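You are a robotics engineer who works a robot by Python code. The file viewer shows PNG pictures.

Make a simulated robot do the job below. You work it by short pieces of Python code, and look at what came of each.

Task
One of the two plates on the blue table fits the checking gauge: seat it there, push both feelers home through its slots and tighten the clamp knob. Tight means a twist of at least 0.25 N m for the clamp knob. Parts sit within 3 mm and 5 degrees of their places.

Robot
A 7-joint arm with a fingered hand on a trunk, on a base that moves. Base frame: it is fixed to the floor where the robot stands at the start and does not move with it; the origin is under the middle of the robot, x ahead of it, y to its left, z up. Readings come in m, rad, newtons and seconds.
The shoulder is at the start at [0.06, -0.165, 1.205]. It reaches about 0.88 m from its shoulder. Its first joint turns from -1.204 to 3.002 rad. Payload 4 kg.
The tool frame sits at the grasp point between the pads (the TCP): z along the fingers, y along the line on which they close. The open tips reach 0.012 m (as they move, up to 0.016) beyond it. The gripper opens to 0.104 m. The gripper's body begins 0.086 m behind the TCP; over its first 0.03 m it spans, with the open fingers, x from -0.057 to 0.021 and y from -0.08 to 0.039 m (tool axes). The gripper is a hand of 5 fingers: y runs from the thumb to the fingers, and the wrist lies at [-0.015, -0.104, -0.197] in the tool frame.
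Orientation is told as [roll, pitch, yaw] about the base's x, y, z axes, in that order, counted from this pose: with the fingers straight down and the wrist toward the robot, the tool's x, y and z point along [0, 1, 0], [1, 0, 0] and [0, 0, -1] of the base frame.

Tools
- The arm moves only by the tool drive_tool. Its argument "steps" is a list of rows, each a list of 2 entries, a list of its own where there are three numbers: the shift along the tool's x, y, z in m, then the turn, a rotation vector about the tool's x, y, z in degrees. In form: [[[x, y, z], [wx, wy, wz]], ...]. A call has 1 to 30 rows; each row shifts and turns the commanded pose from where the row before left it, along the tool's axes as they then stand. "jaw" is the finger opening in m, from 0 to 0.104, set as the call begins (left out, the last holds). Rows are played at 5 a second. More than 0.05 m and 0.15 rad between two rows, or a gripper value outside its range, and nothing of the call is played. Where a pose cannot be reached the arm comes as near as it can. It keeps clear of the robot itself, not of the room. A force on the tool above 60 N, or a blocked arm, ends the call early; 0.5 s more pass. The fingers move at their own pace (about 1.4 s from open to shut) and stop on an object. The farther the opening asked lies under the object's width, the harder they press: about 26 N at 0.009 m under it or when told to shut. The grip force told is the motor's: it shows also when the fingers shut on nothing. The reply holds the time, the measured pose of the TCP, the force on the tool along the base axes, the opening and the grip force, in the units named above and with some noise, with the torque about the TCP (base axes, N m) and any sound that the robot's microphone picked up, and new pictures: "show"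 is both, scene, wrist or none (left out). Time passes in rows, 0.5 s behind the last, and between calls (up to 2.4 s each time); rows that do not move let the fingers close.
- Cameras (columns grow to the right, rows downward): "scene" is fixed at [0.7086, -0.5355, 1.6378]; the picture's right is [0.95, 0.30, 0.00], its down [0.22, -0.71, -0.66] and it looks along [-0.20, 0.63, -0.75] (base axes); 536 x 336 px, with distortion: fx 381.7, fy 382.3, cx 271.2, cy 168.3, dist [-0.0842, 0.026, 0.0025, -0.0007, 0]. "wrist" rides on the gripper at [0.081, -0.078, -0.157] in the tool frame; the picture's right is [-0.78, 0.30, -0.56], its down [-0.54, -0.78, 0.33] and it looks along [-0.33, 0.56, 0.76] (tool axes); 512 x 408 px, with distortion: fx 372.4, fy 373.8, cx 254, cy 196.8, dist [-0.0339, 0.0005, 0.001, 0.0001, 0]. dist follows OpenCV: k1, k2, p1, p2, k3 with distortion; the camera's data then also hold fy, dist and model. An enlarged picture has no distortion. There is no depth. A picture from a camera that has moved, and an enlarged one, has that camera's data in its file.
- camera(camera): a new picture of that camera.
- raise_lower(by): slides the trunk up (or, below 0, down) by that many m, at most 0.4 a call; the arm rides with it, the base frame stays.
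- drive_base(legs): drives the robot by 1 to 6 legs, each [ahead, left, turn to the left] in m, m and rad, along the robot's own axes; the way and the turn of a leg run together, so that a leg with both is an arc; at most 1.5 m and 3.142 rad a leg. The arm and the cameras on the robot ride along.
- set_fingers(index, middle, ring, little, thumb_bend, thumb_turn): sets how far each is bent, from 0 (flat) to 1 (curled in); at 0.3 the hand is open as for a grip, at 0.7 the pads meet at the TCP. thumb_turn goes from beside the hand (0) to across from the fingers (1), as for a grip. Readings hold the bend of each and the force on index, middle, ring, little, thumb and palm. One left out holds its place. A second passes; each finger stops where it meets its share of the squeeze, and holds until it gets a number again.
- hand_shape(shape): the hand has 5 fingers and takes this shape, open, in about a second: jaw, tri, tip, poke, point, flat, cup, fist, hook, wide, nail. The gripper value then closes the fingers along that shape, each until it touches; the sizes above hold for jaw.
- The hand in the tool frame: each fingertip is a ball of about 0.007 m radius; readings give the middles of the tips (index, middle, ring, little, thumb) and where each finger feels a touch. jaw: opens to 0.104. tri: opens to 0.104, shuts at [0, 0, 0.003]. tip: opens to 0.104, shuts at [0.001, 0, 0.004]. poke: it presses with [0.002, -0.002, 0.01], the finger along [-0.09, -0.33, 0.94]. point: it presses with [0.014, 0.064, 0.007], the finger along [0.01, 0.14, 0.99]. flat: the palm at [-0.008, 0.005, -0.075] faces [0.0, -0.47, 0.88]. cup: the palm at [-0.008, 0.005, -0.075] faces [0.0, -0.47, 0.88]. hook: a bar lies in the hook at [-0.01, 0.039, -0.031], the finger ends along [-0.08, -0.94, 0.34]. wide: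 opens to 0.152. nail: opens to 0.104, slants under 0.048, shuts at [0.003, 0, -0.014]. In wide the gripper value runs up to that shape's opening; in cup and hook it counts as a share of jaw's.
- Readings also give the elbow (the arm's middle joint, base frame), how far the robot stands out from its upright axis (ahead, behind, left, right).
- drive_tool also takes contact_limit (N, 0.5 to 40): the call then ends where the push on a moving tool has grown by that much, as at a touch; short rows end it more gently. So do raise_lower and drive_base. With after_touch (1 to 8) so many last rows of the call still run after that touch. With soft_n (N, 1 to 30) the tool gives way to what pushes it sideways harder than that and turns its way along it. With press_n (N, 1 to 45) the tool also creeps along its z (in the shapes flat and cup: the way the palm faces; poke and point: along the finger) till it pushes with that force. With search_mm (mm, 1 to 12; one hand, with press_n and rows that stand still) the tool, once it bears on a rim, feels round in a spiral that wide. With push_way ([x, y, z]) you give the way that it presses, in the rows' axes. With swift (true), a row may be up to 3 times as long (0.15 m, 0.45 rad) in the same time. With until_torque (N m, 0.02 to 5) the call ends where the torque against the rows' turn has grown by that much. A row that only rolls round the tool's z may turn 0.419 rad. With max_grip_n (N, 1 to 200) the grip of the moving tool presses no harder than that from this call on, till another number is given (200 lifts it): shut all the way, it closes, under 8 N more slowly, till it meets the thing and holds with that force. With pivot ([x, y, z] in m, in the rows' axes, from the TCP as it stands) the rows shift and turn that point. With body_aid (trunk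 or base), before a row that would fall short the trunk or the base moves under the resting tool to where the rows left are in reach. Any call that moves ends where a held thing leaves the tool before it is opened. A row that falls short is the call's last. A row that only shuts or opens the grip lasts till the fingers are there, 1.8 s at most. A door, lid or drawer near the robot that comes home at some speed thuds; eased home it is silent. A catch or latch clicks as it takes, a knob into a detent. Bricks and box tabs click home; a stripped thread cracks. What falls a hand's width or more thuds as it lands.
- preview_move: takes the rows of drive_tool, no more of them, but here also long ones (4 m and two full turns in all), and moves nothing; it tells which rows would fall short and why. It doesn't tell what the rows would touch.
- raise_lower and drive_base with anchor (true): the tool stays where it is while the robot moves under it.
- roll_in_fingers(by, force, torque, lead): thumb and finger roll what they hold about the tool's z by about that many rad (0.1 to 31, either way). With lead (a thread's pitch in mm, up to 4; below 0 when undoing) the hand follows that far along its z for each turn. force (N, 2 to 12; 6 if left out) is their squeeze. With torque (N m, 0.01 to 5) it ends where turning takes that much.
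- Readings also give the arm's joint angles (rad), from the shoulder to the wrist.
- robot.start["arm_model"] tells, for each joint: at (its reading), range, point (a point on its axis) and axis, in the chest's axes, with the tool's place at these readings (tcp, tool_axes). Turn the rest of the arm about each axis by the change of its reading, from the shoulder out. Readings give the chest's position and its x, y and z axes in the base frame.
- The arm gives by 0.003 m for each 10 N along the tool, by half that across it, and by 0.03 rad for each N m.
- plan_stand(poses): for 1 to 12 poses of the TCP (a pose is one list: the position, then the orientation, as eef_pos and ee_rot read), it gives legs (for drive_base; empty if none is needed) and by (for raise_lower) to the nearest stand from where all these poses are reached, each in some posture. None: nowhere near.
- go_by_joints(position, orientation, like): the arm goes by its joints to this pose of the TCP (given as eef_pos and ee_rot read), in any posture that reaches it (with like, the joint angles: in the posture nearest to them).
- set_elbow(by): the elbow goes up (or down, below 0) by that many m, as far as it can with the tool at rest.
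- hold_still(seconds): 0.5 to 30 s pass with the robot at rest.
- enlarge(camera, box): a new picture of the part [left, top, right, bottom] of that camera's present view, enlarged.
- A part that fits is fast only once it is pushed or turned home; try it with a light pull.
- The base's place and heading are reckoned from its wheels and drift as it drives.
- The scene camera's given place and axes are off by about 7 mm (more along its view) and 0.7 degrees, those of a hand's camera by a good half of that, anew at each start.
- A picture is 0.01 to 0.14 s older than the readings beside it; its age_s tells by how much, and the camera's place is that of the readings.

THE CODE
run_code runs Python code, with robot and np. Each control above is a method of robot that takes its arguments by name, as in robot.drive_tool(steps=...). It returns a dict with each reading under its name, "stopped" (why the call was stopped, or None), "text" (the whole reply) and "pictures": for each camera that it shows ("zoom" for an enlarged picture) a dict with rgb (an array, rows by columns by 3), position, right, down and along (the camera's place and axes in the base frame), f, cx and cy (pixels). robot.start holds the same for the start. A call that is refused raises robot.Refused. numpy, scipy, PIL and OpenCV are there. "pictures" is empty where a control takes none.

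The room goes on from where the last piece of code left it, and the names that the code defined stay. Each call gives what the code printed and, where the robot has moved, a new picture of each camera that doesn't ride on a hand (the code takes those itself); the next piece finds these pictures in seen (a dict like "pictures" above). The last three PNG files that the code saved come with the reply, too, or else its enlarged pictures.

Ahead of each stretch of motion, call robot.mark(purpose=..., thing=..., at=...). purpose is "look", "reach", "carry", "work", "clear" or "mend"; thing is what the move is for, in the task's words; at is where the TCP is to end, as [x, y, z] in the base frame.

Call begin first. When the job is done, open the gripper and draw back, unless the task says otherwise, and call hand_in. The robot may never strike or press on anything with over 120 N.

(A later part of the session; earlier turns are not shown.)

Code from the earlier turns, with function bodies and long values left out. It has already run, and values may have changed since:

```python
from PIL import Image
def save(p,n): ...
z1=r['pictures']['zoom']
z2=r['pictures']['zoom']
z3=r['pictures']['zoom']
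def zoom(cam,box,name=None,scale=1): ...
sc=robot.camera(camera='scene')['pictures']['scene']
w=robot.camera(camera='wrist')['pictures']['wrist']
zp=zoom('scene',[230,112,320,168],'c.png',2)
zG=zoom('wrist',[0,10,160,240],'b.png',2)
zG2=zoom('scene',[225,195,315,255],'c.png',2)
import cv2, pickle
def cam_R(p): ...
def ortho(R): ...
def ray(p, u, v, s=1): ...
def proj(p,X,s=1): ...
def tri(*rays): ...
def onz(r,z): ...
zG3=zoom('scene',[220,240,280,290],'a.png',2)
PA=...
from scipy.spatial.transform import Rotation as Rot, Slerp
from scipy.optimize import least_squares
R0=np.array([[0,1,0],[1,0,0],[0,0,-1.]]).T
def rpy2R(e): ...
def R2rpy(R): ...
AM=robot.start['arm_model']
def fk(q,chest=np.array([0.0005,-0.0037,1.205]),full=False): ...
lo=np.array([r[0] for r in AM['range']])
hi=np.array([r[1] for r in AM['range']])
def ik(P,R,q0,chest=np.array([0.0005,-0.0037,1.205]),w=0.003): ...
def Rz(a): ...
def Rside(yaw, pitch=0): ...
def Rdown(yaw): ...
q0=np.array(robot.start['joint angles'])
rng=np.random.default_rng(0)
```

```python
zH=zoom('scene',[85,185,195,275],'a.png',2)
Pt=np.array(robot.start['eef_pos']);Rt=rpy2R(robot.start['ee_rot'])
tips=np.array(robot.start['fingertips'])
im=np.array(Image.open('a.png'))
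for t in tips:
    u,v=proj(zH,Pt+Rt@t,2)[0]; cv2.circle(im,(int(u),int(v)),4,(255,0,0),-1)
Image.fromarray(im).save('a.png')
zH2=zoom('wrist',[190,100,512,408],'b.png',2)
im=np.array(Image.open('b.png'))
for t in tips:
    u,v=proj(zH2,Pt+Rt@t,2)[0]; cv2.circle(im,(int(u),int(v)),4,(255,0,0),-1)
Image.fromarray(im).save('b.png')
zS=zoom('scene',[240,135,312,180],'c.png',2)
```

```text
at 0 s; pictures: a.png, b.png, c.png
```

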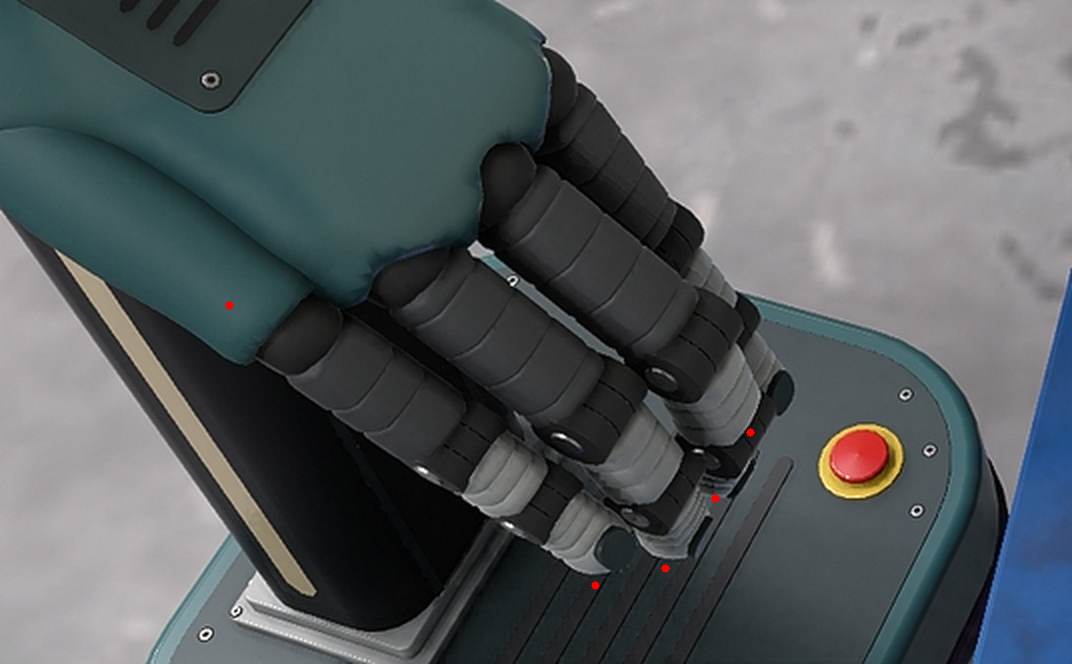

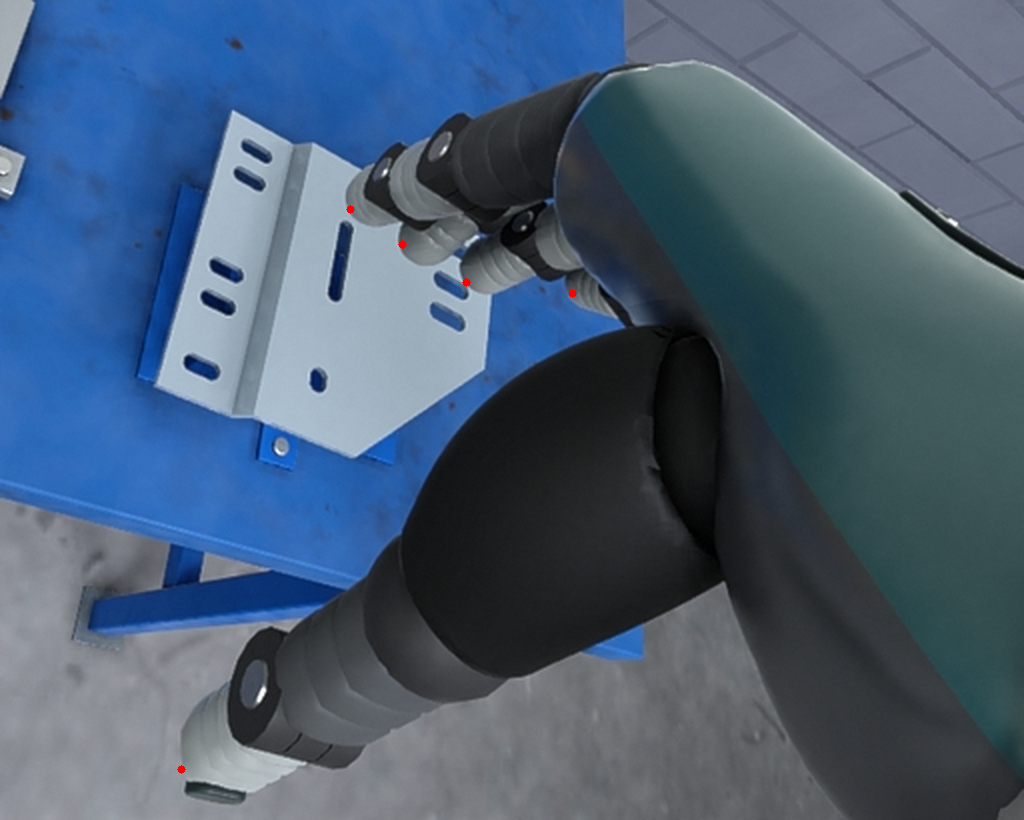

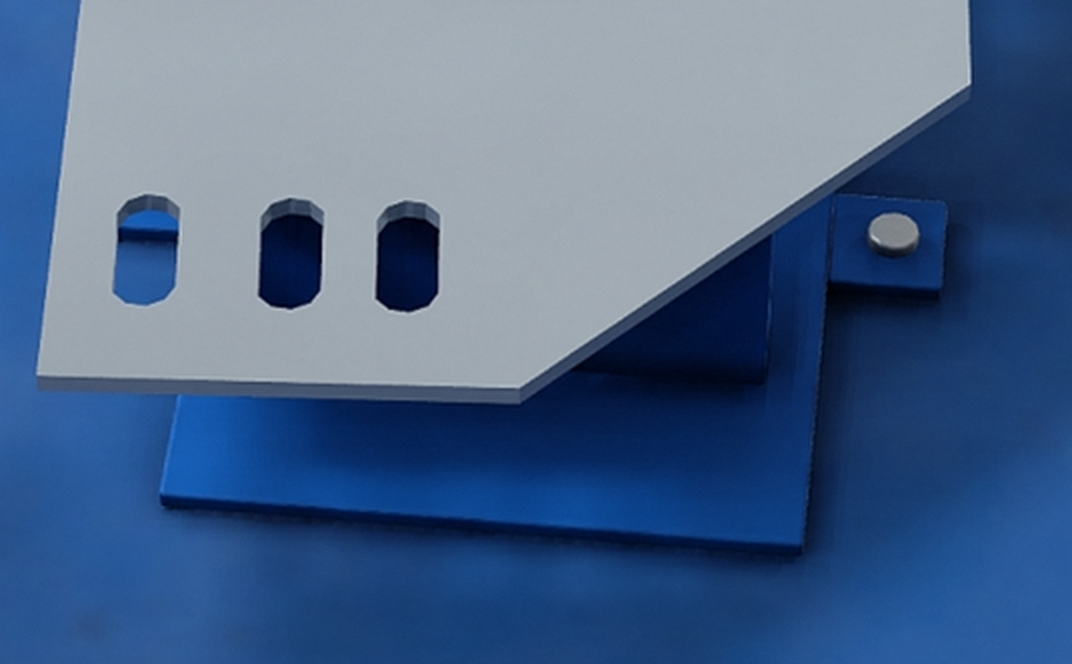

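```python
def toolplane(p,u,v,x,P,R,s=2):
    o,d=ray(p,u,v,s); o=R.T@(o-P); d=R.T@d; return o+d*(x-o[0])/d[0]
print('ring (scene): tip',toolplane(zH,668,533,-0.0284,Pt,Rt),'dip',toolplane(zH,637,517,-0.036,Pt,Rt),'pip',toolplane(zH,566,438,-0.038,Pt,Rt),'mcp',toolplane(zH,405,275,-0.033,Pt,Rt))
print('index (wrist): tip',toolplane(zH2,369,200,0.005,Pt,Rt),'dip',toolplane(zH2,381,171,0.013,Pt,Rt),'pip',toolplane(zH2,440,145,0.014,Pt,Rt))
print('thumb (wrist): tip',toolplane(zH2,222,755,0.0,Pt,Rt),'ip',toolplane(zH2,253,682,0.009,Pt,Rt))
def rows_between(P0,Ra,P1,Rb,n=None,ds=0.04,da=0.13,rv=None,ease=False):
    if rv is None: rv=Rot.from_matrix(Rb@Ra.T).as_rotvec()
    if n is None: n=int(max(1,np.ceil(np.linalg.norm(P1-P0)/ds),np.ceil(np.linalg.norm(rv)/da)))
    ts=np.arange(1,n+1)/n
    return [(P0+(P1-P0)*t,Rot.from_rotvec(rv*t).as_matrix()@Ra) for t in ts]
def to_steps(P,R,poses):
    st=[]
    for p,r in poses:
        st.append([list(map(float,R.T@(p-P))),list(map(float,Rot.from_matrix(R.T@r).as_rotvec(degrees=True)))]);P,R=p,r
    return st
Pg=np.array([0.385,0.15,0.99]);Rg=Rside(15.6)
rv=Rot.from_matrix(Rg@Rt.T).as_rotvec();print(rv,np.linalg.norm(rv))
rv2=rv/np.linalg.norm(rv)*(np.linalg.norm(rv)-2*np.pi)
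for r_ in (rv,rv2):
    ps=rows_between(Pt,Rt,Pg,Rg,n=26,rv=r_)
    print(r_,robot.preview_move(steps=to_steps(Pt,Rt,ps))['text'])
    q=q0.copy()
    for i,(p,r) in enumerate(ps):
        q,e=ik(p,r,q)
        if i%4==1: print('   ',i,q,round(e,4),'elbow',fk(q,full=True)[2][3],'cam',p+r@[0.081,-0.078,-0.157],r@[-0.33,0.56,0.76])
```

```text
ring (scene): tip [-0.0284  0.0635 -0.0164] dip [-0.036   0.0667 -0.0377] pip [-0.038   0.0616 -0.0663] mcp [-0.033   0.0377 -0.0992]
index (wrist): tip [ 0.005   0.0582 -0.0033] dip [ 0.013   0.0515 -0.0205] pip [ 0.014   0.0455 -0.0421]
thumb (wrist): tip [ 0.     -0.0563 -0.0103] ip [ 0.009  -0.0487 -0.0288]
[ 2.0763  0.2855 -2.0743] 2.9487590184257195
[ 2.0763  0.2855 -2.0743] would fall short: row 10, 11, 12, 13, 14, 15, 16, 17, 18, 19, 20, 21, 22, 23, 24, 25, 26 (row 10: joint 4 at its end (1 is at the shoulder); short by 0.016 m and 0.087 rad; another posture of the arm reaches the last pose; with body_aid the robot looks for a place from which the rows are in reach)
fingertips at the last pose, as now bent (base frame): [[0.39, 0.147, 0.932], [0.386, 0.164, 0.931], [0.378, 0.179, 0.931], [0.356, 0.189, 0.933], [0.388, 0.153, 1.049]]
    1 [ 0.2775  1.8793  0.0255  2.264   1.6178 -1.1028  0.9609] 0.0 elbow [ 0.05   -0.4878  1.3119] cam [ 0.354  -0.2097  1.3078] [ 0.494  -0.287  -0.8208]
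    5 [ 0.0721  1.9275  0.1453  2.3971  1.5453 -0.9696  1.6092] 0.0 elbow [ 0.0701 -0.4815  1.3293] cam [ 0.3713 -0.1801  1.3002] [ 0.3846 -0.1481 -0.9112]
    9 [-0.2348  2.0603  0.3278  2.4933  1.38   -0.788   2.3489] 0.0099 elbow [ 0.116  -0.4609  1.3633] cam [ 0.3744 -0.1587  1.2772] [ 0.3253  0.0382 -0.9449]
    13 [-1.0586  2.0539  1.1248  2.4933  1.1864 -1.0371  2.982 ] 0.0362 elbow [ 0.215  -0.4568  1.2845] cam [ 0.3614 -0.1352  1.2383] [ 0.328   0.2345 -0.9152]
    17 [-1.1319  1.9755  1.0651  2.4592  1.3062 -0.7268  2.982 ] 0.1026 elbow [ 0.1991 -0.4698  1.2618] cam [ 0.3339 -0.1002  1.1866] [ 0.3922  0.4008 -0.828 ]
    21 [-1.1319  2.5456  0.5593  2.4933  2.8423  0.8223  1.9452] 0.1054 elbow [ 0.3265 -0.346   1.3133] cam [ 0.2965 -0.0464  1.1275] [ 0.5049  0.5037 -0.7011]
    25 [-1.1319  2.5456  0.6384  2.4933  2.8423  0.7003  2.3953] 0.1625 elbow [ 0.3268 -0.3449  1.3144] cam [0.2556 0.0298 1.068 ] [ 0.6433  0.5222 -0.56  ]
[-2.3479 -0.3228  2.3455] would fall short: row 7, 8, 9, 11, 16, 17, 18, 19, 20, 21, 22, 23, 24, 25, 26 (row 7: joint 4 at its end (1 is at the shoulder); short by 0.009 m and 0.07 rad; another posture of the arm reaches the last pose; with body_aid the robot looks for a place from which the rows are in reach)
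fingertips at the last pose, as now bent (base frame): [[0.39, 0.148, 0.932], [0.386, 0.164, 0.931], [0.378, 0.18, 0.931], [0.355, 0.189, 0.933], [0.387, 0.153, 1.049]]
    1 [ 0.1473  1.9804  0.1411  2.3198  1.5372 -1.0489  0.6512] 0.0 elbow [ 0.0585 -0.4746  1.3461] cam [ 0.3192 -0.1837  1.2766] [ 0.6405 -0.3513 -0.683 ]
    5 [-0.1807  2.2984  0.4077  2.4933  1.2945 -0.9234  0.7461] 0.0014 elbow [ 0.1188 -0.4122  1.4315] cam [ 0.2739 -0.1122  1.2121] [ 0.7931 -0.3098 -0.5245]
    9 [-0.5954  2.5456  0.831   2.4933  1.1879 -1.157   0.6642] 0.0201 elbow [ 0.2326 -0.3421  1.4387] cam [ 0.2354 -0.0683  1.1505] [ 0.9042 -0.1662 -0.3935]
    13 [-1.1319  2.5456  1.2829  2.4933  1.0023 -1.5073  0.1951] 0.0352 elbow [ 0.326  -0.3389  1.3255] cam [ 0.2123 -0.0453  1.1015] [ 0.9452  0.0426 -0.3237]
    17 [-1.1319  2.5456  1.2049  2.4933  0.9024 -1.2364 -0.296 ] 0.0782 elbow [ 0.3264 -0.3393  1.3241] cam [ 0.2092 -0.0306  1.0713] [ 0.9056  0.2628 -0.3331]
    21 [-1.1319  2.5456  1.0869  2.4933  0.7459 -0.9686 -0.7951] 0.1121 elbow [ 0.3268 -0.3401  1.3219] cam [ 0.2254 -0.0099  1.0614] [ 0.7955  0.4376 -0.4193]
    25 [-1.1319  2.5456  0.996   2.4933  0.62   -0.7782 -1.295 ] 0.1431 elbow [ 0.327  -0.3409  1.3202] cam [0.2556 0.0298 1.068 ] [ 0.6433  0.5222 -0.56  ]
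at 0 s; pictures: scene
```

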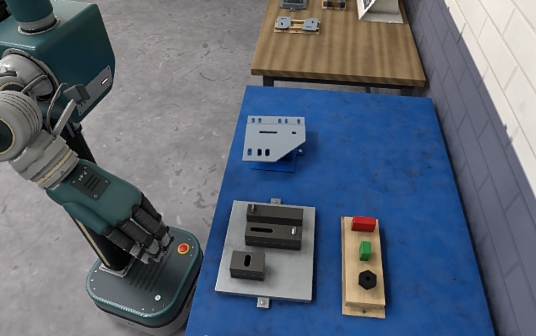

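```python
hand_pts=np.array([[0.006,0.066,0.01],[-0.03,0.066,0.008],[-0.05,0.064,-0.015],[0,-0.068,0.01],[0.081,-0.078,-0.157],[-0.058,0.039,-0.086],[0.021,-0.08,-0.1],[0.021,0.039,-0.086]])
def show_joint_path(qa,qb,n=8):
    for t in np.linspace(0,1,n+1):
        q=qa+(qb-qa)*t;P,R,pts=fk(q,full=True);H=P+hand_pts@R.T
        print('  %.2f'%t,P,'lowest',H[H[:,2].argmin()],'elbow',pts[3],'wrist',pts[5])
for P in ([0.44,-0.08,1.0],[0.42,0.0,1.0],[0.40,0.05,0.99]):
    for yaw,pit in ((13,-10),):
        R=Rside(yaw,pit)
        q,e=ik(np.array(P),R,np.array([0.8,0.8,-1.4,2.2,0.05,-1.3,-1.7]),w=0.0005)
        print(P,q,e); show_joint_path(q0,q)
        c=np.array(P)+R@[0.081,-0.078,-0.157]
        fake=dict(w); Rw=ortho(cam_R(w))@Rt@R.T
        fake.update(position=c,right=Rw[0],down=Rw[1],along=Rw[2])
        print('view',proj(fake,np.array([[0.6225,-0.0923,0.92],[0.515,-0.054,0.91],[0.548,-0.186,0.92],[0.44,0.079,0.92],[0.39,0.26,0.91],[0.577,0.197,0.92],[0.77,-0.02,0.92]])).round())
```

```text
[0.44, -0.08, 1.0] [ 0.8669  0.822  -1.1264  2.4933  0.5262 -1.6268 -1.9698] 0.021907698905633034
  0.00 [ 0.4181 -0.3053  1.1523] lowest [ 0.484  -0.2993  1.1422] elbow [ 0.0435 -0.4876  1.3119] wrist [ 0.3136 -0.319   1.3495]
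  0.12 [ 0.4126 -0.3233  1.1026] lowest [ 0.4741 -0.302   1.0866] elbow [ 0.0547 -0.4992  1.2679] wrist [ 0.3195 -0.3226  1.306 ]
  0.25 [ 0.4129 -0.327   1.0589] lowest [ 0.4646 -0.2918  1.0348] elbow [ 0.0717 -0.5042  1.2248] wrist [ 0.3258 -0.3128  1.2644]
  0.38 [ 0.4196 -0.3163  1.0236] lowest [ 0.4567 -0.2715  0.9902] elbow [ 0.094  -0.5025  1.1841] wrist [ 0.331  -0.291   1.2273]
  0.50 [ 0.4318 -0.2913  0.9981] lowest [ 0.4515 -0.2438  0.9551] elbow [ 0.1209 -0.4943  1.1471] wrist [ 0.3335 -0.2595  1.1965]
  0.62 [ 0.4463 -0.2524  0.9832] lowest [ 0.4498 -0.2104  0.9311] elbow [ 0.1513 -0.4796  1.1149] wrist [ 0.3317 -0.2209  1.1727]
  0.75 [ 0.4586 -0.201   0.9787] lowest [ 0.451  -0.1721  0.9188] elbow [ 0.1841 -0.4589  1.0885] wrist [ 0.3241 -0.1785  1.1559]
  0.88 [ 0.4639 -0.1402  0.9833] lowest [ 0.4537 -0.1291  0.918 ] elbow [ 0.2179 -0.4328  1.0683] wrist [ 0.3099 -0.1355  1.1454]
  1.00 [ 0.4581 -0.0745  0.9948] lowest [ 0.4549 -0.0819  0.9283] elbow [ 0.2516 -0.4017  1.0548] wrist [ 0.289  -0.0949  1.1398]
view [[111. 230.]
 [225. 211.]
 [ 62. 120.]
 [386. 287.]
 [507. 356.]
 [322. 358.]
 [ 94. 297.]]
[0.42, 0.0, 1.0] [ 0.9747  0.522  -1.3486  2.4933  0.3924 -1.8585 -1.7683] 0.005762338156884068
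  0.00 [ 0.4181 -0.3053  1.1523] lowest [ 0.484  -0.2993  1.1422] elbow [ 0.0435 -0.4876  1.3119] wrist [ 0.3136 -0.319   1.3495]
  0.12 [ 0.4104 -0.3216  1.0909] lowest [ 0.4719 -0.3013  1.0738] elbow [ 0.0591 -0.5013  1.2558] wrist [ 0.3226 -0.3232  1.2966]
  0.25 [ 0.4087 -0.3168  1.037 ] lowest [ 0.4603 -0.2825  1.0115] elbow [ 0.0836 -0.5041  1.2016] wrist [ 0.3323 -0.3069  1.2469]
  0.38 [ 0.4138 -0.2935  0.9952] lowest [ 0.4502 -0.2488  0.961 ] elbow [ 0.1156 -0.4961  1.1523] wrist [ 0.3396 -0.2728  1.2051]
  0.50 [ 0.4243 -0.2542  0.968 ] lowest [ 0.4425 -0.206   0.9251] elbow [ 0.1535 -0.4775  1.1101] wrist [ 0.3414 -0.2256  1.1737]
  0.62 [ 0.4362 -0.2011  0.9564] lowest [ 0.4373 -0.1582  0.9049] elbow [ 0.1949 -0.4491  1.0769] wrist [ 0.3344 -0.1707  1.1532]
  0.75 [ 0.4437 -0.1373  0.9596] lowest [ 0.4341 -0.1079  0.9002] elbow [ 0.2372 -0.4121  1.0538] wrist [ 0.3167 -0.1144  1.1422]
  0.88 [ 0.441  -0.0674  0.9751] lowest [ 0.4304 -0.0561  0.9099] elbow [ 0.2777 -0.3678  1.0413] wrist [ 0.2879 -0.0623  1.1381]
  1.00 [0.4237 0.0028 0.9987] lowest [ 0.423 -0.004  0.932] elbow [ 0.3139 -0.3176  1.039 ] wrist [ 0.2495 -0.0193  1.1372]
view [[ 25. 181.]
 [136. 154.]
 [-58.  45.]
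 [316. 240.]
 [461. 324.]
 [270. 330.]
 [ 30. 266.]]
[0.4, 0.05, 0.99] [ 0.9247  0.333  -1.4141  2.4449  0.2801 -1.9692 -1.7374] 1.9473639872506266e-06
  0.00 [ 0.4181 -0.3053  1.1523] lowest [ 0.484  -0.2993  1.1422] elbow [ 0.0435 -0.4876  1.3119] wrist [ 0.3136 -0.319   1.3495]
  0.12 [ 0.4108 -0.322   1.0827] lowest [ 0.4722 -0.302   1.0647] elbow [ 0.0626 -0.5023  1.2483] wrist [ 0.3262 -0.3245  1.2897]
  0.25 [ 0.4087 -0.3136  1.021 ] lowest [ 0.4598 -0.2794  0.9943] elbow [ 0.091  -0.503   1.1868] wrist [ 0.3389 -0.305   1.2333]
  0.38 [ 0.4129 -0.2837  0.9733] lowest [ 0.448  -0.239   0.9379] elbow [ 0.127  -0.4898  1.131 ] wrist [ 0.3479 -0.2641  1.1864]
  0.50 [ 0.4218 -0.236   0.943 ] lowest [ 0.4379 -0.1878  0.8993] elbow [ 0.1681 -0.4633  1.0838] wrist [ 0.3489 -0.2076  1.1525]
  0.62 [ 0.4311 -0.1739  0.9313] lowest [ 0.4298 -0.1314  0.8795] elbow [ 0.2114 -0.4249  1.0474] wrist [ 0.3382 -0.1429  1.1323]
  0.75 [ 0.4346 -0.1015  0.9375] lowest [ 0.4228 -0.0728  0.8782] elbow [ 0.2538 -0.3763  1.0231] wrist [ 0.3136 -0.0779  1.1241]
  0.88 [ 0.4258 -0.0245  0.9588] lowest [ 0.4141 -0.0138  0.8936] elbow [ 0.292  -0.3197  1.0113] wrist [ 0.275  -0.02    1.1239]
  1.00 [0.4  0.05 0.99] lowest [0.3998 0.0438 0.9233] elbow [ 0.3231 -0.2576  1.0113] wrist [0.2251 0.0248 1.127 ]
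view [[ -47.  159.]
 [  60.  127.]
 [-159.    6.]
 [ 255.  219.]
 [ 421.  313.]
 [ 227.  320.]
 [ -21.  253.]]
at 0 s; pictures: none, as the robot has not moved
```

```python
from scipy.interpolate import CubicSpline
def fakecam(P,R):
    f=dict(w); Rw=ortho(cam_R(w))@Rt@R.T
    f.update(position=np.array(P)+R@[0.081,-0.078,-0.157],right=Rw[0],down=Rw[1],along=Rw[2]); return f
def bez(pts,t):
    pts=[np.array(p,float) for p in pts]
    while len(pts)>1: pts=[a+(b-a)*t for a,b in zip(pts[:-1],pts[1:])]
    return pts[0]
def curve(pts,Ra,Rb,n,rv=None,ease=0.0):
    if rv is None: rv=Rot.from_matrix(Rb@Ra.T).as_rotvec()
    out=[]
    for t in np.arange(1,n+1)/n:
        t=(1-ease)*t+ease*(3*t*t-2*t**3)
        out.append((bez(pts,t),Rot.from_rotvec(rv*t).as_matrix()@Ra))
    return out
def longway(Ra,Rb):
    rv=Rot.from_matrix(Rb@Ra.T).as_rotvec(); n=np.linalg.norm(rv); return rv/n*(n-2*np.pi)
def chk(ps,q,every=3):
    for i,(p,r) in enumerate(ps):
        q,e=ik(p,r,q); H=p+hand_pts@r.T
        if i%every==every-1 or i==len(ps)-1: print('   ',i,q,round(e,4),'elbow',fk(q,full=True)[2][3],'low',H[H[:,2].argmin()])
    return q
W1=np.array([0.505,-0.12,1.025]);R1=Rside(12,-3)
ps1=curve([Pt,[0.49,-0.29,1.04],W1],Pt*0+Rt if False else Rt,R1,26,rv=longway(Rt,R1),ease=0.15)
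print(longway(Rt,R1),robot.preview_move(steps=to_steps(Pt,Rt,ps1))['text'])
q1=chk(ps1,q0)
KP=np.array([[0.6225,-0.0923,0.92],[0.515,-0.054,0.91],[0.548,-0.186,0.92],[0.44,0.079,0.92],[0.39,0.26,0.91],[0.577,0.197,0.92],[0.77,-0.02,0.92],[0.79,-0.15,0.92]])
print(proj(fakecam(W1,R1),KP).round())
W2=np.array([0.385,0.135,0.955]);R2=Rside(15.6,0)
ps2=curve([W1,[0.47,0.03,1.03],[0.38,0.07,1.0],W2],R1,R2,9)
q2=chk(ps2,q1,1)
print(proj(fakecam(W2,R2),KP).round())
print(robot.preview_move(steps=to_steps(Pt,Rt,ps1[1::2]+ps2))['text'])
```

```text
[-2.2626 -0.239   2.382 ] every row is in reach
fingertips at the last pose, as now bent (base frame): [[0.506, -0.123, 0.967], [0.504, -0.106, 0.966], [0.496, -0.091, 0.966], [0.475, -0.08, 0.969], [0.51, -0.116, 1.084]]
    2 [ 0.148   1.9264  0.0876  2.2501  1.5034 -1.0404  0.4796] 0.0 elbow [ 0.0611 -0.4821  1.3284] low [ 0.4965 -0.2855  1.1167]
    5 [-0.041   2.0178  0.1643  2.307   1.3368 -0.9277  0.3345] 0.0 elbow [ 0.085  -0.469   1.3557] low [ 0.5038 -0.2627  1.0903]
    8 [-0.2107  2.1159  0.2184  2.3679  1.1074 -0.8494  0.2333] 0.0 elbow [ 0.1158 -0.4522  1.3786] low [ 0.507  -0.2387  1.0618]
    11 [-0.3715  2.2125  0.2619  2.4215  0.8422 -0.8267  0.1461] 0.0 elbow [ 0.1525 -0.433   1.3931] low [ 0.507  -0.2156  1.0331]
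    14 [-0.5144  2.3169  0.2861  2.4582  0.5912 -0.8429  0.0364] 0.0 elbow [ 0.1913 -0.4095  1.4017] low [ 0.5056 -0.1944  1.0067]
    17 [-0.6237  2.4386  0.2847  2.4742  0.3859 -0.8669 -0.1024] 0.0 elbow [ 0.2283 -0.3792  1.4088] low [ 0.5048 -0.1751  0.985 ]
    20 [-0.7031  2.5456  0.2861  2.472   0.2549 -0.8853 -0.3006] 0.0 elbow [ 0.2577 -0.3498  1.4111] low [ 0.5059 -0.1567  0.9696]
    23 [-0.7869  2.5456  0.3584  2.4569  0.2457 -0.9008 -0.6656] 0.0 elbow [ 0.2744 -0.3487  1.3946] low [ 0.5093 -0.1378  0.9609]
    25 [-0.8297  2.5456  0.4119  2.442   0.2706 -0.8964 -0.9124] 0.0 elbow [ 0.2824 -0.3479  1.386 ] low [ 0.5126 -0.1245  0.9586]
[[211. 198.]
 [335. 183.]
 [185.  86.]
 [496. 267.]
 [604. 341.]
 [400. 331.]
 [176. 261.]
 [ 81. 204.]]
    0 [-1.0083  2.5456  0.6727  2.462   0.4039 -1.0867 -1.0347] 0.0001 elbow [ 0.3114 -0.3444  1.347 ] low [ 0.4995 -0.0783  0.959 ]
    1 [-1.1319  2.5456  0.8491  2.4797  0.4682 -1.1812 -1.1185] 0.0106 elbow [ 0.3271 -0.3424  1.3177] low [ 0.4836 -0.039   0.957 ]
    2 [-1.1319  2.5456  0.8963  2.4933  0.5144 -1.1231 -1.1528] 0.0327 elbow [ 0.3271 -0.3419  1.3185] low [ 0.4661 -0.0057  0.9528]
    3 [-1.1319  2.5456  0.9274  2.4933  0.5573 -1.0519 -1.1882] 0.0542 elbow [ 0.3271 -0.3415  1.319 ] low [0.4482 0.0228 0.9464]
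    4 [-1.1319  2.5456  0.9405  2.4933  0.582  -0.9815 -1.2145] 0.0744 elbow [ 0.3271 -0.3414  1.3193] low [0.4311 0.0475 0.9381]
    5 [-1.1319  2.5456  0.9386  2.4933  0.5878 -0.9127 -1.2316] 0.0934 elbow [ 0.3271 -0.3414  1.3192] low [0.4162 0.0697 0.9281]
    6 [-1.1319  2.5456  0.9251  2.4933  0.5742 -0.8475 -1.2389] 0.1114 elbow [ 0.3271 -0.3416  1.319 ] low [0.4045 0.0905 0.9164]
    7 [-1.1319  2.5456  0.9043  2.4933  0.5437 -0.7891 -1.2366] 0.1287 elbow [ 0.3271 -0.3418  1.3186] low [0.3975 0.1108 0.9034]
    8 [-1.1319  2.5456  0.8817  2.4933  0.5017 -0.7411 -1.2264] 0.1464 elbow [ 0.3271 -0.342   1.3182] low [0.3962 0.1319 0.889 ]
[[-185.   69.]
 [-100.   32.]
 [-388. -136.]
 [ 142.  168.]
 [ 363.  296.]
 [ 156.  276.]
 [-100.  179.]
 [-244.   96.]]
would fall short: row 15, 16, 17, 18, 19, 20, 21, 22 (row 15: joint 1, 2 at its end (1 is at the shoulder); short by 0.012 m and 0.0 rad; another posture of the arm reaches the last pose; with body_aid the robot looks for a place from which the rows are in reach)
fingertips at the last pose, as now bent (base frame): [[0.389, 0.132, 0.897], [0.386, 0.149, 0.896], [0.377, 0.164, 0.896], [0.355, 0.174, 0.898], [0.387, 0.138, 1.014]]
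at 0 s; pictures: scene
```

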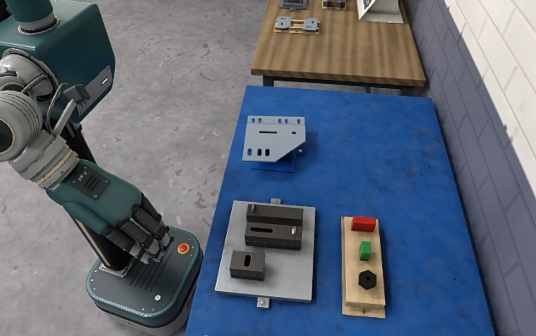

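```python
W1=np.array([0.505,-0.11,1.03]);R1=Rside(12,-3)
for like in ([0.9,0.85,-1.3,2.4,0.3,-1.4,-1.8],[1.2,1.0,-1.5,2.4,0.3,-1.4,-1.6]):
    q1,e=ik(W1,R1,np.array(like),w=0.001);print(q1,e);show_joint_path(q0,q1)
    ps2=curve([W1,[0.48,0.03,1.02],[0.38,0.07,1.0],W2],R1,R2,9)
    q2=chk(ps2,q1,1)
print(R2rpy(R1), np.abs(rpy2R(R2rpy(R1))-R1).max())
```

```text
[ 1.0135  1.0089 -1.2187  2.4431  0.4857 -1.3449 -1.9471] 3.450640181499604e-06
  0.00 [ 0.4181 -0.3053  1.1523] lowest [ 0.484  -0.2993  1.1422] elbow [ 0.0435 -0.4876  1.3119] wrist [ 0.3136 -0.319   1.3495]
  0.12 [ 0.4187 -0.327   1.112 ] lowest [ 0.4809 -0.3062  1.0983] elbow [ 0.0504 -0.4978  1.2747] wrist [ 0.318  -0.3251  1.3117]
  0.25 [ 0.4252 -0.3358  1.0763] lowest [ 0.479  -0.3014  1.0559] elbow [ 0.0634 -0.5034  1.2387] wrist [ 0.3237 -0.3197  1.2749]
  0.38 [ 0.4381 -0.3311  1.0476] lowest [ 0.4793 -0.2871  1.0182] elbow [ 0.082  -0.5042  1.2051] wrist [ 0.3295 -0.3037  1.2412]
  0.50 [ 0.4562 -0.3121  1.0276] lowest [ 0.4825 -0.265   0.9878] elbow [ 0.1057 -0.5005  1.1752] wrist [ 0.3342 -0.2787  1.212 ]
  0.62 [ 0.4765 -0.2789  1.0168] lowest [ 0.4887 -0.2362  0.9665] elbow [ 0.1334 -0.4921  1.1499] wrist [ 0.3362 -0.2468  1.188 ]
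  0.75 [ 0.4946 -0.2322  1.0149] lowest [ 0.4972 -0.2015  0.9554] elbow [ 0.1642 -0.4795  1.13  ] wrist [ 0.3342 -0.2105  1.1693]
  0.88 [ 0.5055 -0.1745  1.0203] lowest [ 0.5062 -0.1609  0.9547] elbow [ 0.1969 -0.4629  1.116 ] wrist [ 0.3271 -0.1725  1.1552]
  1.00 [ 0.505 -0.11   1.03 ] lowest [ 0.5126 -0.1145  0.9636] elbow [ 0.2303 -0.4425  1.1083] wrist [ 0.3146 -0.1353  1.1445]
    0 [ 1.0157  0.8491 -1.2629  2.4486  0.408  -1.4845 -1.8928] 0.0 elbow [ 0.2657 -0.4075  1.0858] low [ 0.5022 -0.0712  0.9599]
    1 [ 1.0097  0.7101 -1.3122  2.4502  0.3341 -1.602  -1.8476] 0.0 elbow [ 0.2911 -0.3719  1.0669] low [ 0.4876 -0.0343  0.9553]
    2 [ 0.997   0.5882 -1.3656  2.448   0.2621 -1.7014 -1.8093] 0.0 elbow [ 0.3084 -0.3374  1.0504] low [ 0.4705 -0.0028  0.9498]
    3 [ 0.9793  0.4808 -1.4223  2.4403  0.1918 -1.7841 -1.7766] 0.0 elbow [ 0.319  -0.3047  1.0355] low [0.4523 0.0245 0.9432]
    4 [ 0.9582  0.3863 -1.4808  2.4246  0.1244 -1.8492 -1.7486] 0.0 elbow [ 0.3244 -0.2748  1.0222] low [0.4344 0.0484 0.9353]
    5 [ 0.9356  0.3044 -1.5382  2.3982  0.0623 -1.8946 -1.7244] 0.0 elbow [ 0.3258 -0.248   1.0106] low [0.4184 0.0701 0.9261]
    6 [ 0.9132  0.2346 -1.5907  2.3588  0.0084 -1.9177 -1.7034] 0.0 elbow [ 0.3247 -0.2248  1.0007] low [0.4057 0.0906 0.9153]
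    7 [ 0.8927  0.1761 -1.6346  2.3041 -0.0347 -1.9164 -1.6856] 0.0 elbow [ 0.3221 -0.2051  0.9927] low [0.3978 0.1108 0.903 ]
    8 [ 0.8759  0.1268 -1.6668  2.2312 -0.0653 -1.8889 -1.671 ] 0.0 elbow [ 0.3193 -0.1885  0.9868] low [0.3962 0.1319 0.889 ]
[ 1.2713  1.0379 -1.5004  2.4431  0.4931 -1.2771 -1.8154] 3.7391923473947995e-06
  0.00 [ 0.4181 -0.3053  1.1523] lowest [ 0.484  -0.2993  1.1422] elbow [ 0.0435 -0.4876  1.3119] wrist [ 0.3136 -0.319   1.3495]
  0.12 [ 0.4184 -0.328   1.1118] lowest [ 0.4811 -0.308   1.0987] elbow [ 0.0479 -0.4977  1.2748] wrist [ 0.3169 -0.3271  1.3111]
  0.25 [ 0.4249 -0.3357  1.0755] lowest [ 0.4798 -0.3023  1.0563] elbow [ 0.0603 -0.5033  1.2395] wrist [ 0.3225 -0.322   1.2738]
  0.38 [ 0.4382 -0.3287  1.0463] lowest [ 0.481  -0.2851  1.0189] elbow [ 0.0801 -0.5043  1.2081] wrist [ 0.3291 -0.3048  1.2401]
  0.50 [ 0.4568 -0.3075  1.0265] lowest [ 0.4849 -0.2596  0.989 ] elbow [ 0.1062 -0.5009  1.182 ] wrist [ 0.3346 -0.2779  1.2114]
  0.62 [ 0.4775 -0.2727  1.0167] lowest [ 0.4911 -0.2284  0.9683] elbow [ 0.1371 -0.4932  1.1626] wrist [ 0.3371 -0.244   1.1884]
  0.75 [ 0.4955 -0.2259  1.0161] lowest [ 0.499  -0.1932  0.9576] elbow [ 0.1711 -0.4815  1.1509] wrist [ 0.3349 -0.2066  1.1705]
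  0.88 [ 0.506  -0.1701  1.0218] lowest [ 0.507  -0.155   0.9565] elbow [ 0.2064 -0.4661  1.1473] wrist [ 0.3274 -0.1693  1.1564]
  1.00 [ 0.505 -0.11   1.03 ] lowest [ 0.5126 -0.1145  0.9636] elbow [ 0.2413 -0.4473  1.152 ] wrist [ 0.3146 -0.1353  1.1446]
    0 [ 1.2567  0.8778 -1.5173  2.4487  0.4369 -1.4158 -1.739 ] 0.0 elbow [ 0.2809 -0.4135  1.1358] low [ 0.5022 -0.0712  0.9599]
    1 [ 1.238   0.7351 -1.5404  2.4502  0.3853 -1.5378 -1.6772] 0.0 elbow [ 0.3106 -0.3779  1.1203] low [ 0.4876 -0.0343  0.9553]
    2 [ 1.215   0.6069 -1.5693  2.448   0.335  -1.6452 -1.6261] 0.0 elbow [ 0.3319 -0.3423  1.1052] low [ 0.4705 -0.0028  0.9498]
    3 [ 1.1885  0.4914 -1.6037  2.4403  0.2847 -1.738  -1.5835] 0.0 elbow [ 0.3461 -0.3077  1.0904] low [0.4523 0.0245 0.9432]
    4 [ 1.1597  0.388  -1.6424  2.4246  0.2349 -1.814  -1.5484] 0.0 elbow [ 0.3543 -0.2751  1.0761] low [0.4344 0.0484 0.9353]
    5 [ 1.1301  0.2968 -1.6835  2.3982  0.187  -1.8702 -1.52  ] 0.0 elbow [ 0.3578 -0.2454  1.0629] low [0.4184 0.0701 0.9261]
    6 [ 1.1017  0.2186 -1.7238  2.3588  0.1434 -1.903  -1.4978] 0.0 elbow [ 0.358  -0.2194  1.0513] low [0.4057 0.0906 0.9153]
    7 [ 1.0761  0.153  -1.7596  2.3041  0.1065 -1.9096 -1.4815] 0.0 elbow [ 0.3561 -0.1974  1.0416] low [0.3978 0.1108 0.903 ]
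    8 [ 1.0547  0.0987 -1.7879  2.2312  0.0779 -1.8878 -1.4711] 0.0 elbow [ 0.3533 -0.1791  1.0342] low [0.3962 0.1319 0.889 ]
[ 0.      1.5184 -2.9322] 3.3306690738754696e-16
at 0 s; pictures: none, as the robot has not moved
```

```python
LOG=[]
def upd(r,verbose=True):
    global cur,Pc,Rc
    cur=r; Pc=np.array(r['eef_pos']); Rc=rpy2R(r['ee_rot']); LOG.append({k:v for k,v in r.items() if k!='pictures'})
    if verbose: print(r['text'])
    return r
W1=np.array([0.505,-0.11,1.04])
robot.mark(purpose='reach',thing='plate',at=[0.43,0.165,0.93])
r=upd(robot.go_by_joints(position=list(W1),orientation=list(R2rpy(R1)),like=[1.05,1.03,-1.25,2.45,0.49,-1.33,-1.93]))
w1=robot.camera(camera='wrist')['pictures']['wrist']; S1=(Pc.copy(),Rc.copy(),cur)
Image.fromarray(w1['rgb']).resize((1024,816),Image.LANCZOS).save('a.png')
print(Rc.T@(w1['position']-Pc), Rc, W1-Pc)
print(ortho(cam_R(w1))@Rc, ortho(cam_R(w))@Rt)
```

```text
clock: 4.3
eef_pos: [0.5056, -0.109, 1.0399]
ee_rot: [-0.093, 1.521, -3.021]
contact_force: [0.1, 0.3, 0.1]
ft_torque: [-0.01, 0.0, -0.05]
grip_width: 0.1038
grip_force: 0.2
shape: jaw
bend: [0.3, 0.3, 0.3, 0.3, 0.3, 0.97]
finger forces: [0.0, 0.0, 0.1, 0.1, 0.0, 0.0]
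fingertips: [[0.0052, 0.0587, 0.0038], [-0.0105, 0.0593, 0.0037], [-0.0284, 0.0586, 0.0004], [-0.0433, 0.0574, -0.0196], [-0.0006, -0.0591, 0.0023]]
joint angles: [1.037, 1.0, -1.211, 2.456, 0.508, -1.372, -1.946]
elbow: [0.2337, -0.4407, 1.1111]
trunk travel left (down, up): [-0.7, 0.21]
robot x, y, heading: [-0.0007, -0.001, -0.0]
stands out: [0.522, 0.24, 0.24, 0.514]
chest position: [0.0027, -0.003, 1.2082]
chest axes: [[1.0, 0.0, -0.0019], [0.0, 1.0, 0.0027], [0.0019, -0.0027, 1.0]]
[ 0.0821 -0.0783 -0.1563] [[ 0.2119 -0.0494  0.9761]
 [-0.9773 -0.006   0.2118]
 [-0.0046 -0.9988 -0.0496]] [-0.0006 -0.001   0.0001]
[[-0.7766  0.2972 -0.5555]
 [-0.5351 -0.7766  0.3327]
 [-0.3325  0.5556  0.7621]] [[-0.7764  0.2977 -0.5555]
 [-0.5347 -0.7778  0.3305]
 [-0.3337  0.5536  0.763 ]]
at 4 s; pictures: scene, a.png
```

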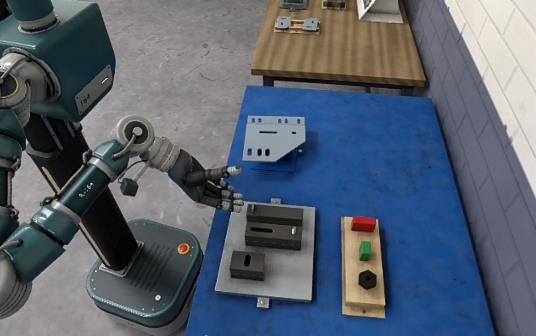

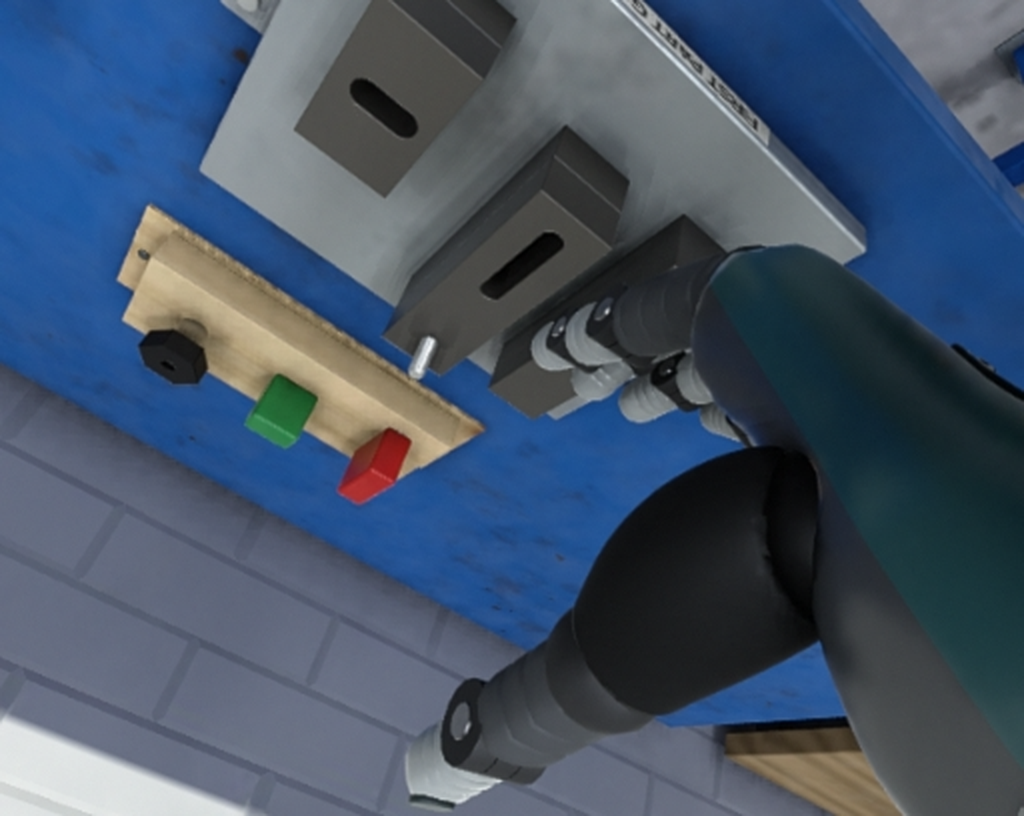

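```python
y1=zoom('wrist',[90,0,270,130],'a.png',2)
y2=zoom('wrist',[180,55,380,215],'b.png',2)
y3=zoom('wrist',[50,95,250,255],'c.png',2)
y4=zoom('wrist',[300,0,480,144]); y5=zoom('wrist',[190,130,400,408])
yS=zoom('scene',[160,145,260,225])
```

```text
at 4 s; pictures: a.png, b.png, c.png
```

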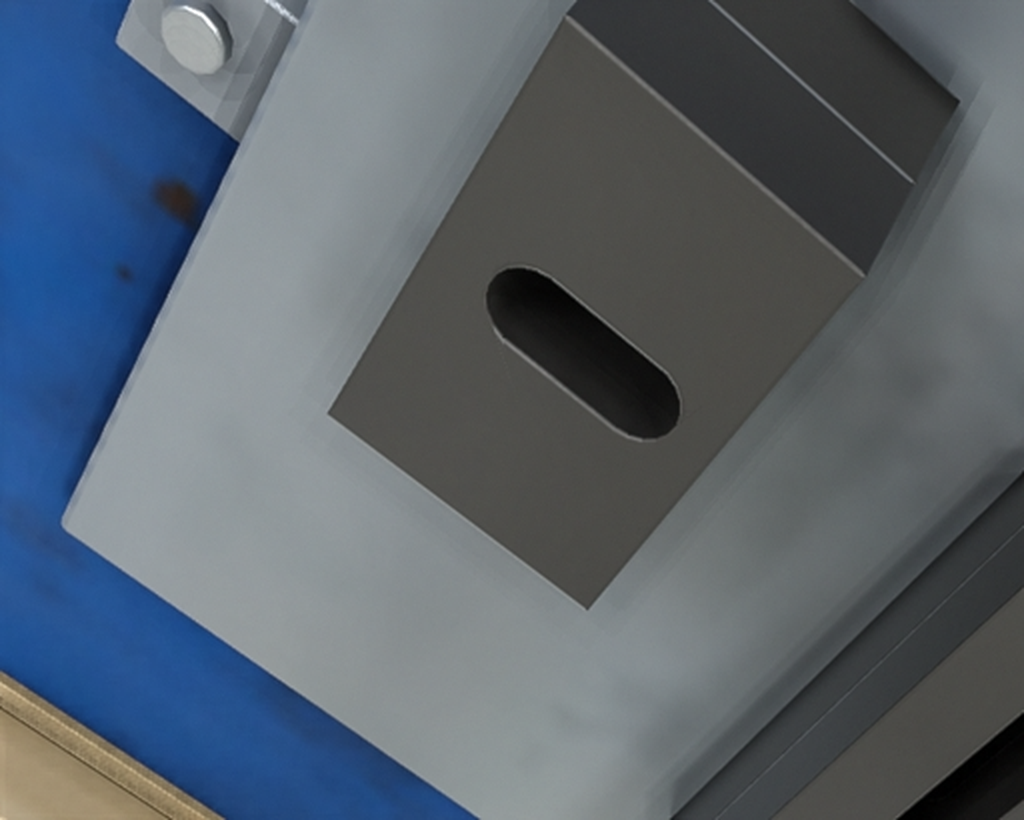

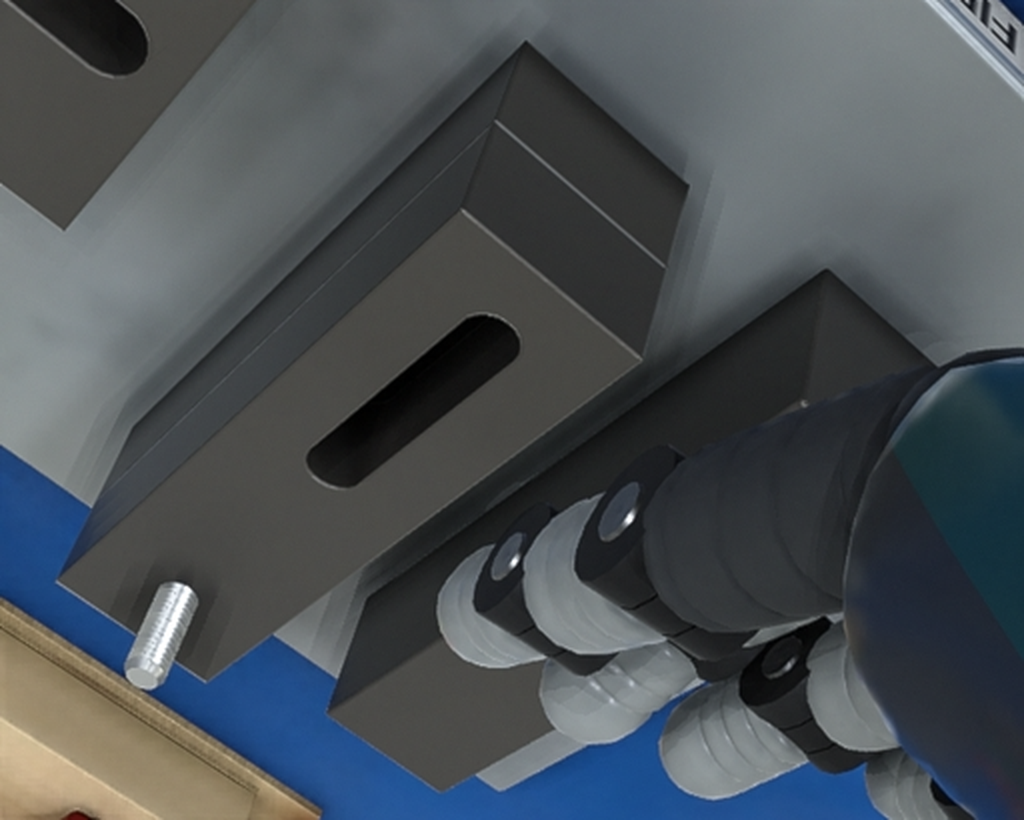

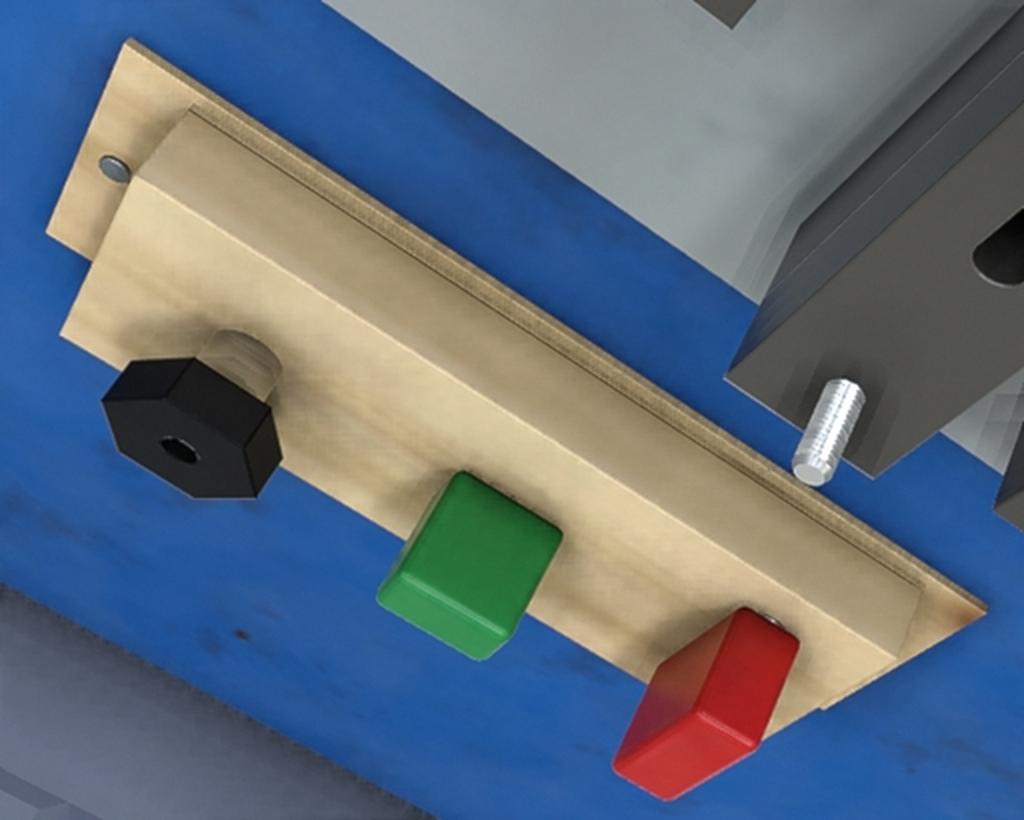

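```python
def show(z,name,s=2,pts=None,col=(255,0,0)):
    im=np.array(Image.fromarray(z['rgb']).resize((int(z['rgb'].shape[1]*s),int(z['rgb'].shape[0]*s)),Image.LANCZOS))
    if pts is not None:
        for u,v in proj(z,np.array(pts),s): 
            if abs(u)<5000 and abs(v)<5000: cv2.drawMarker(im,(int(round(u)),int(round(v))),col,cv2.MARKER_CROSS,9,1)
    Image.fromarray(im).save(name)
show(y4,'a.png'); show(yS,'b.png',2,[Pc+Rc@t for t in tips])
zG4=zoom('scene',[208,265,320,315],'c.png',2)
```

```text
at 4 s; pictures: a.png, b.png, c.png
```

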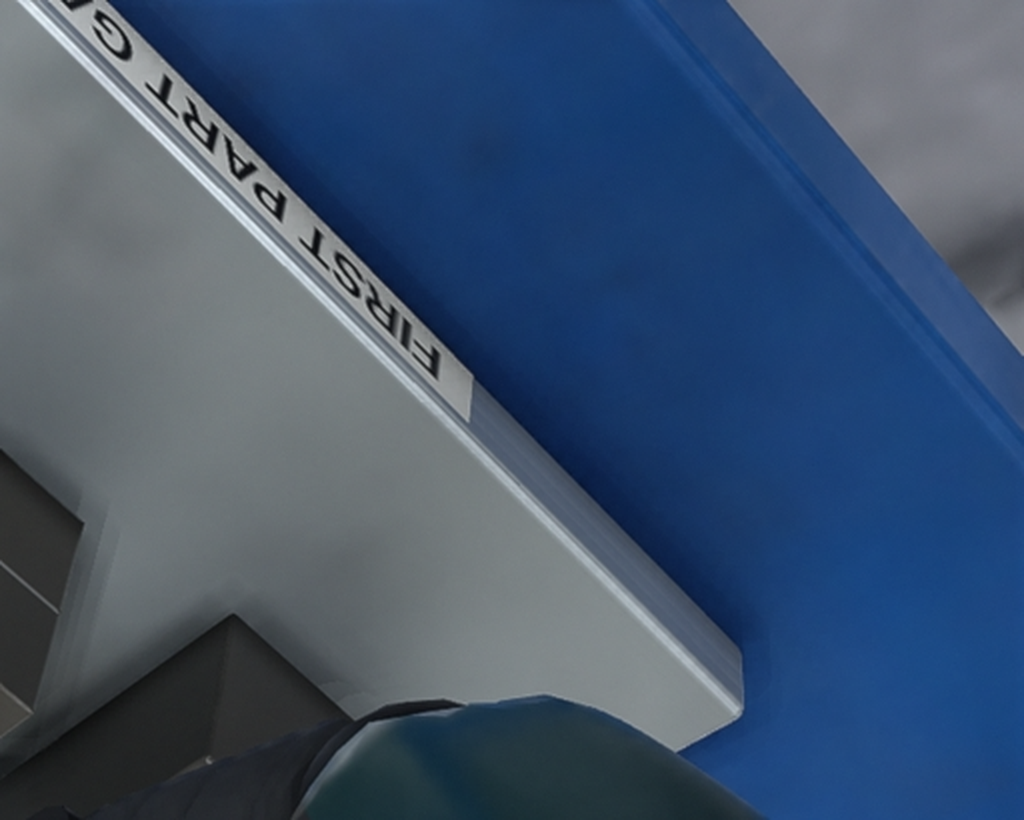

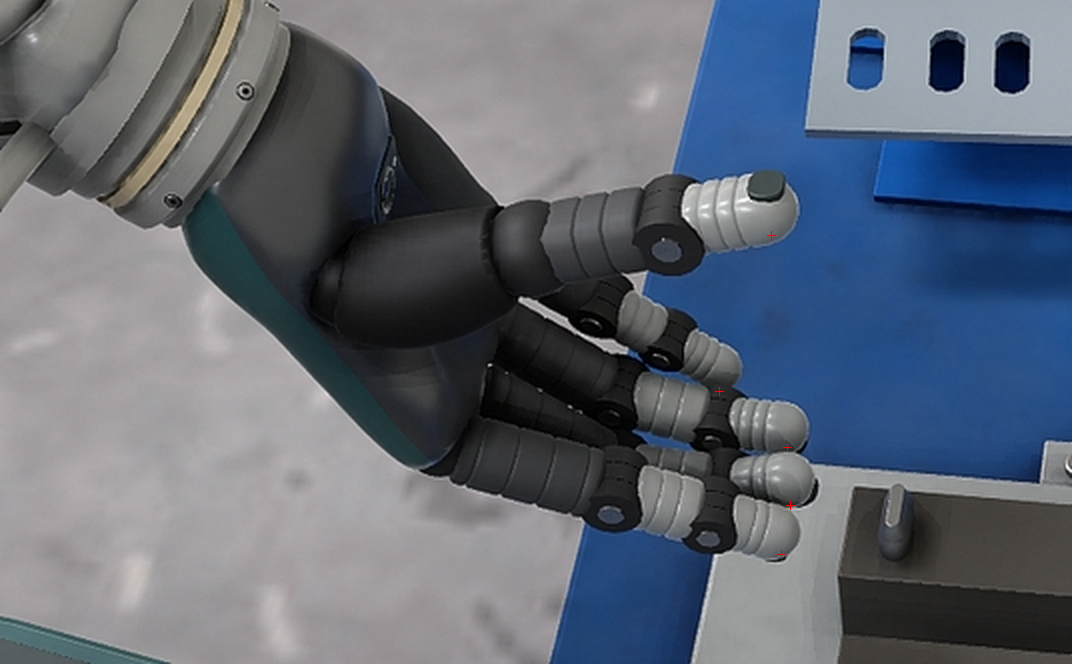

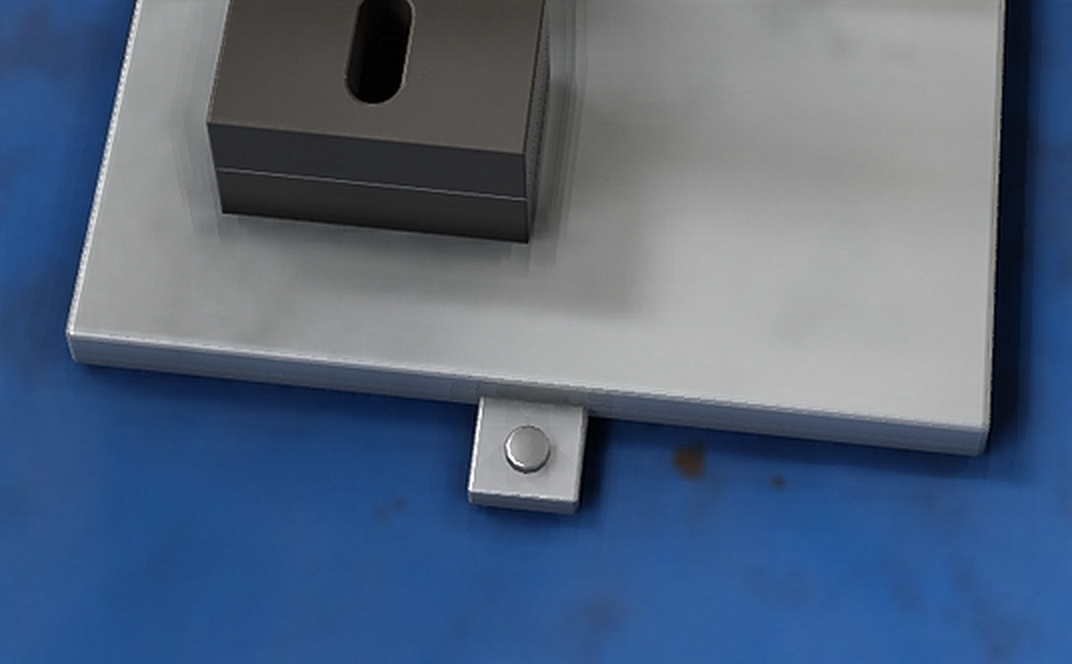

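```python
zK=zoom('scene',[336,262,396,322],'a.png',2)
yF=zoom('wrist',[255,135,375,231],'b.png',2)
yS2=zoom('scene',[195,160,255,218],'c.png',2)
```

```text
at 4 s; pictures: a.png, b.png, c.png
```

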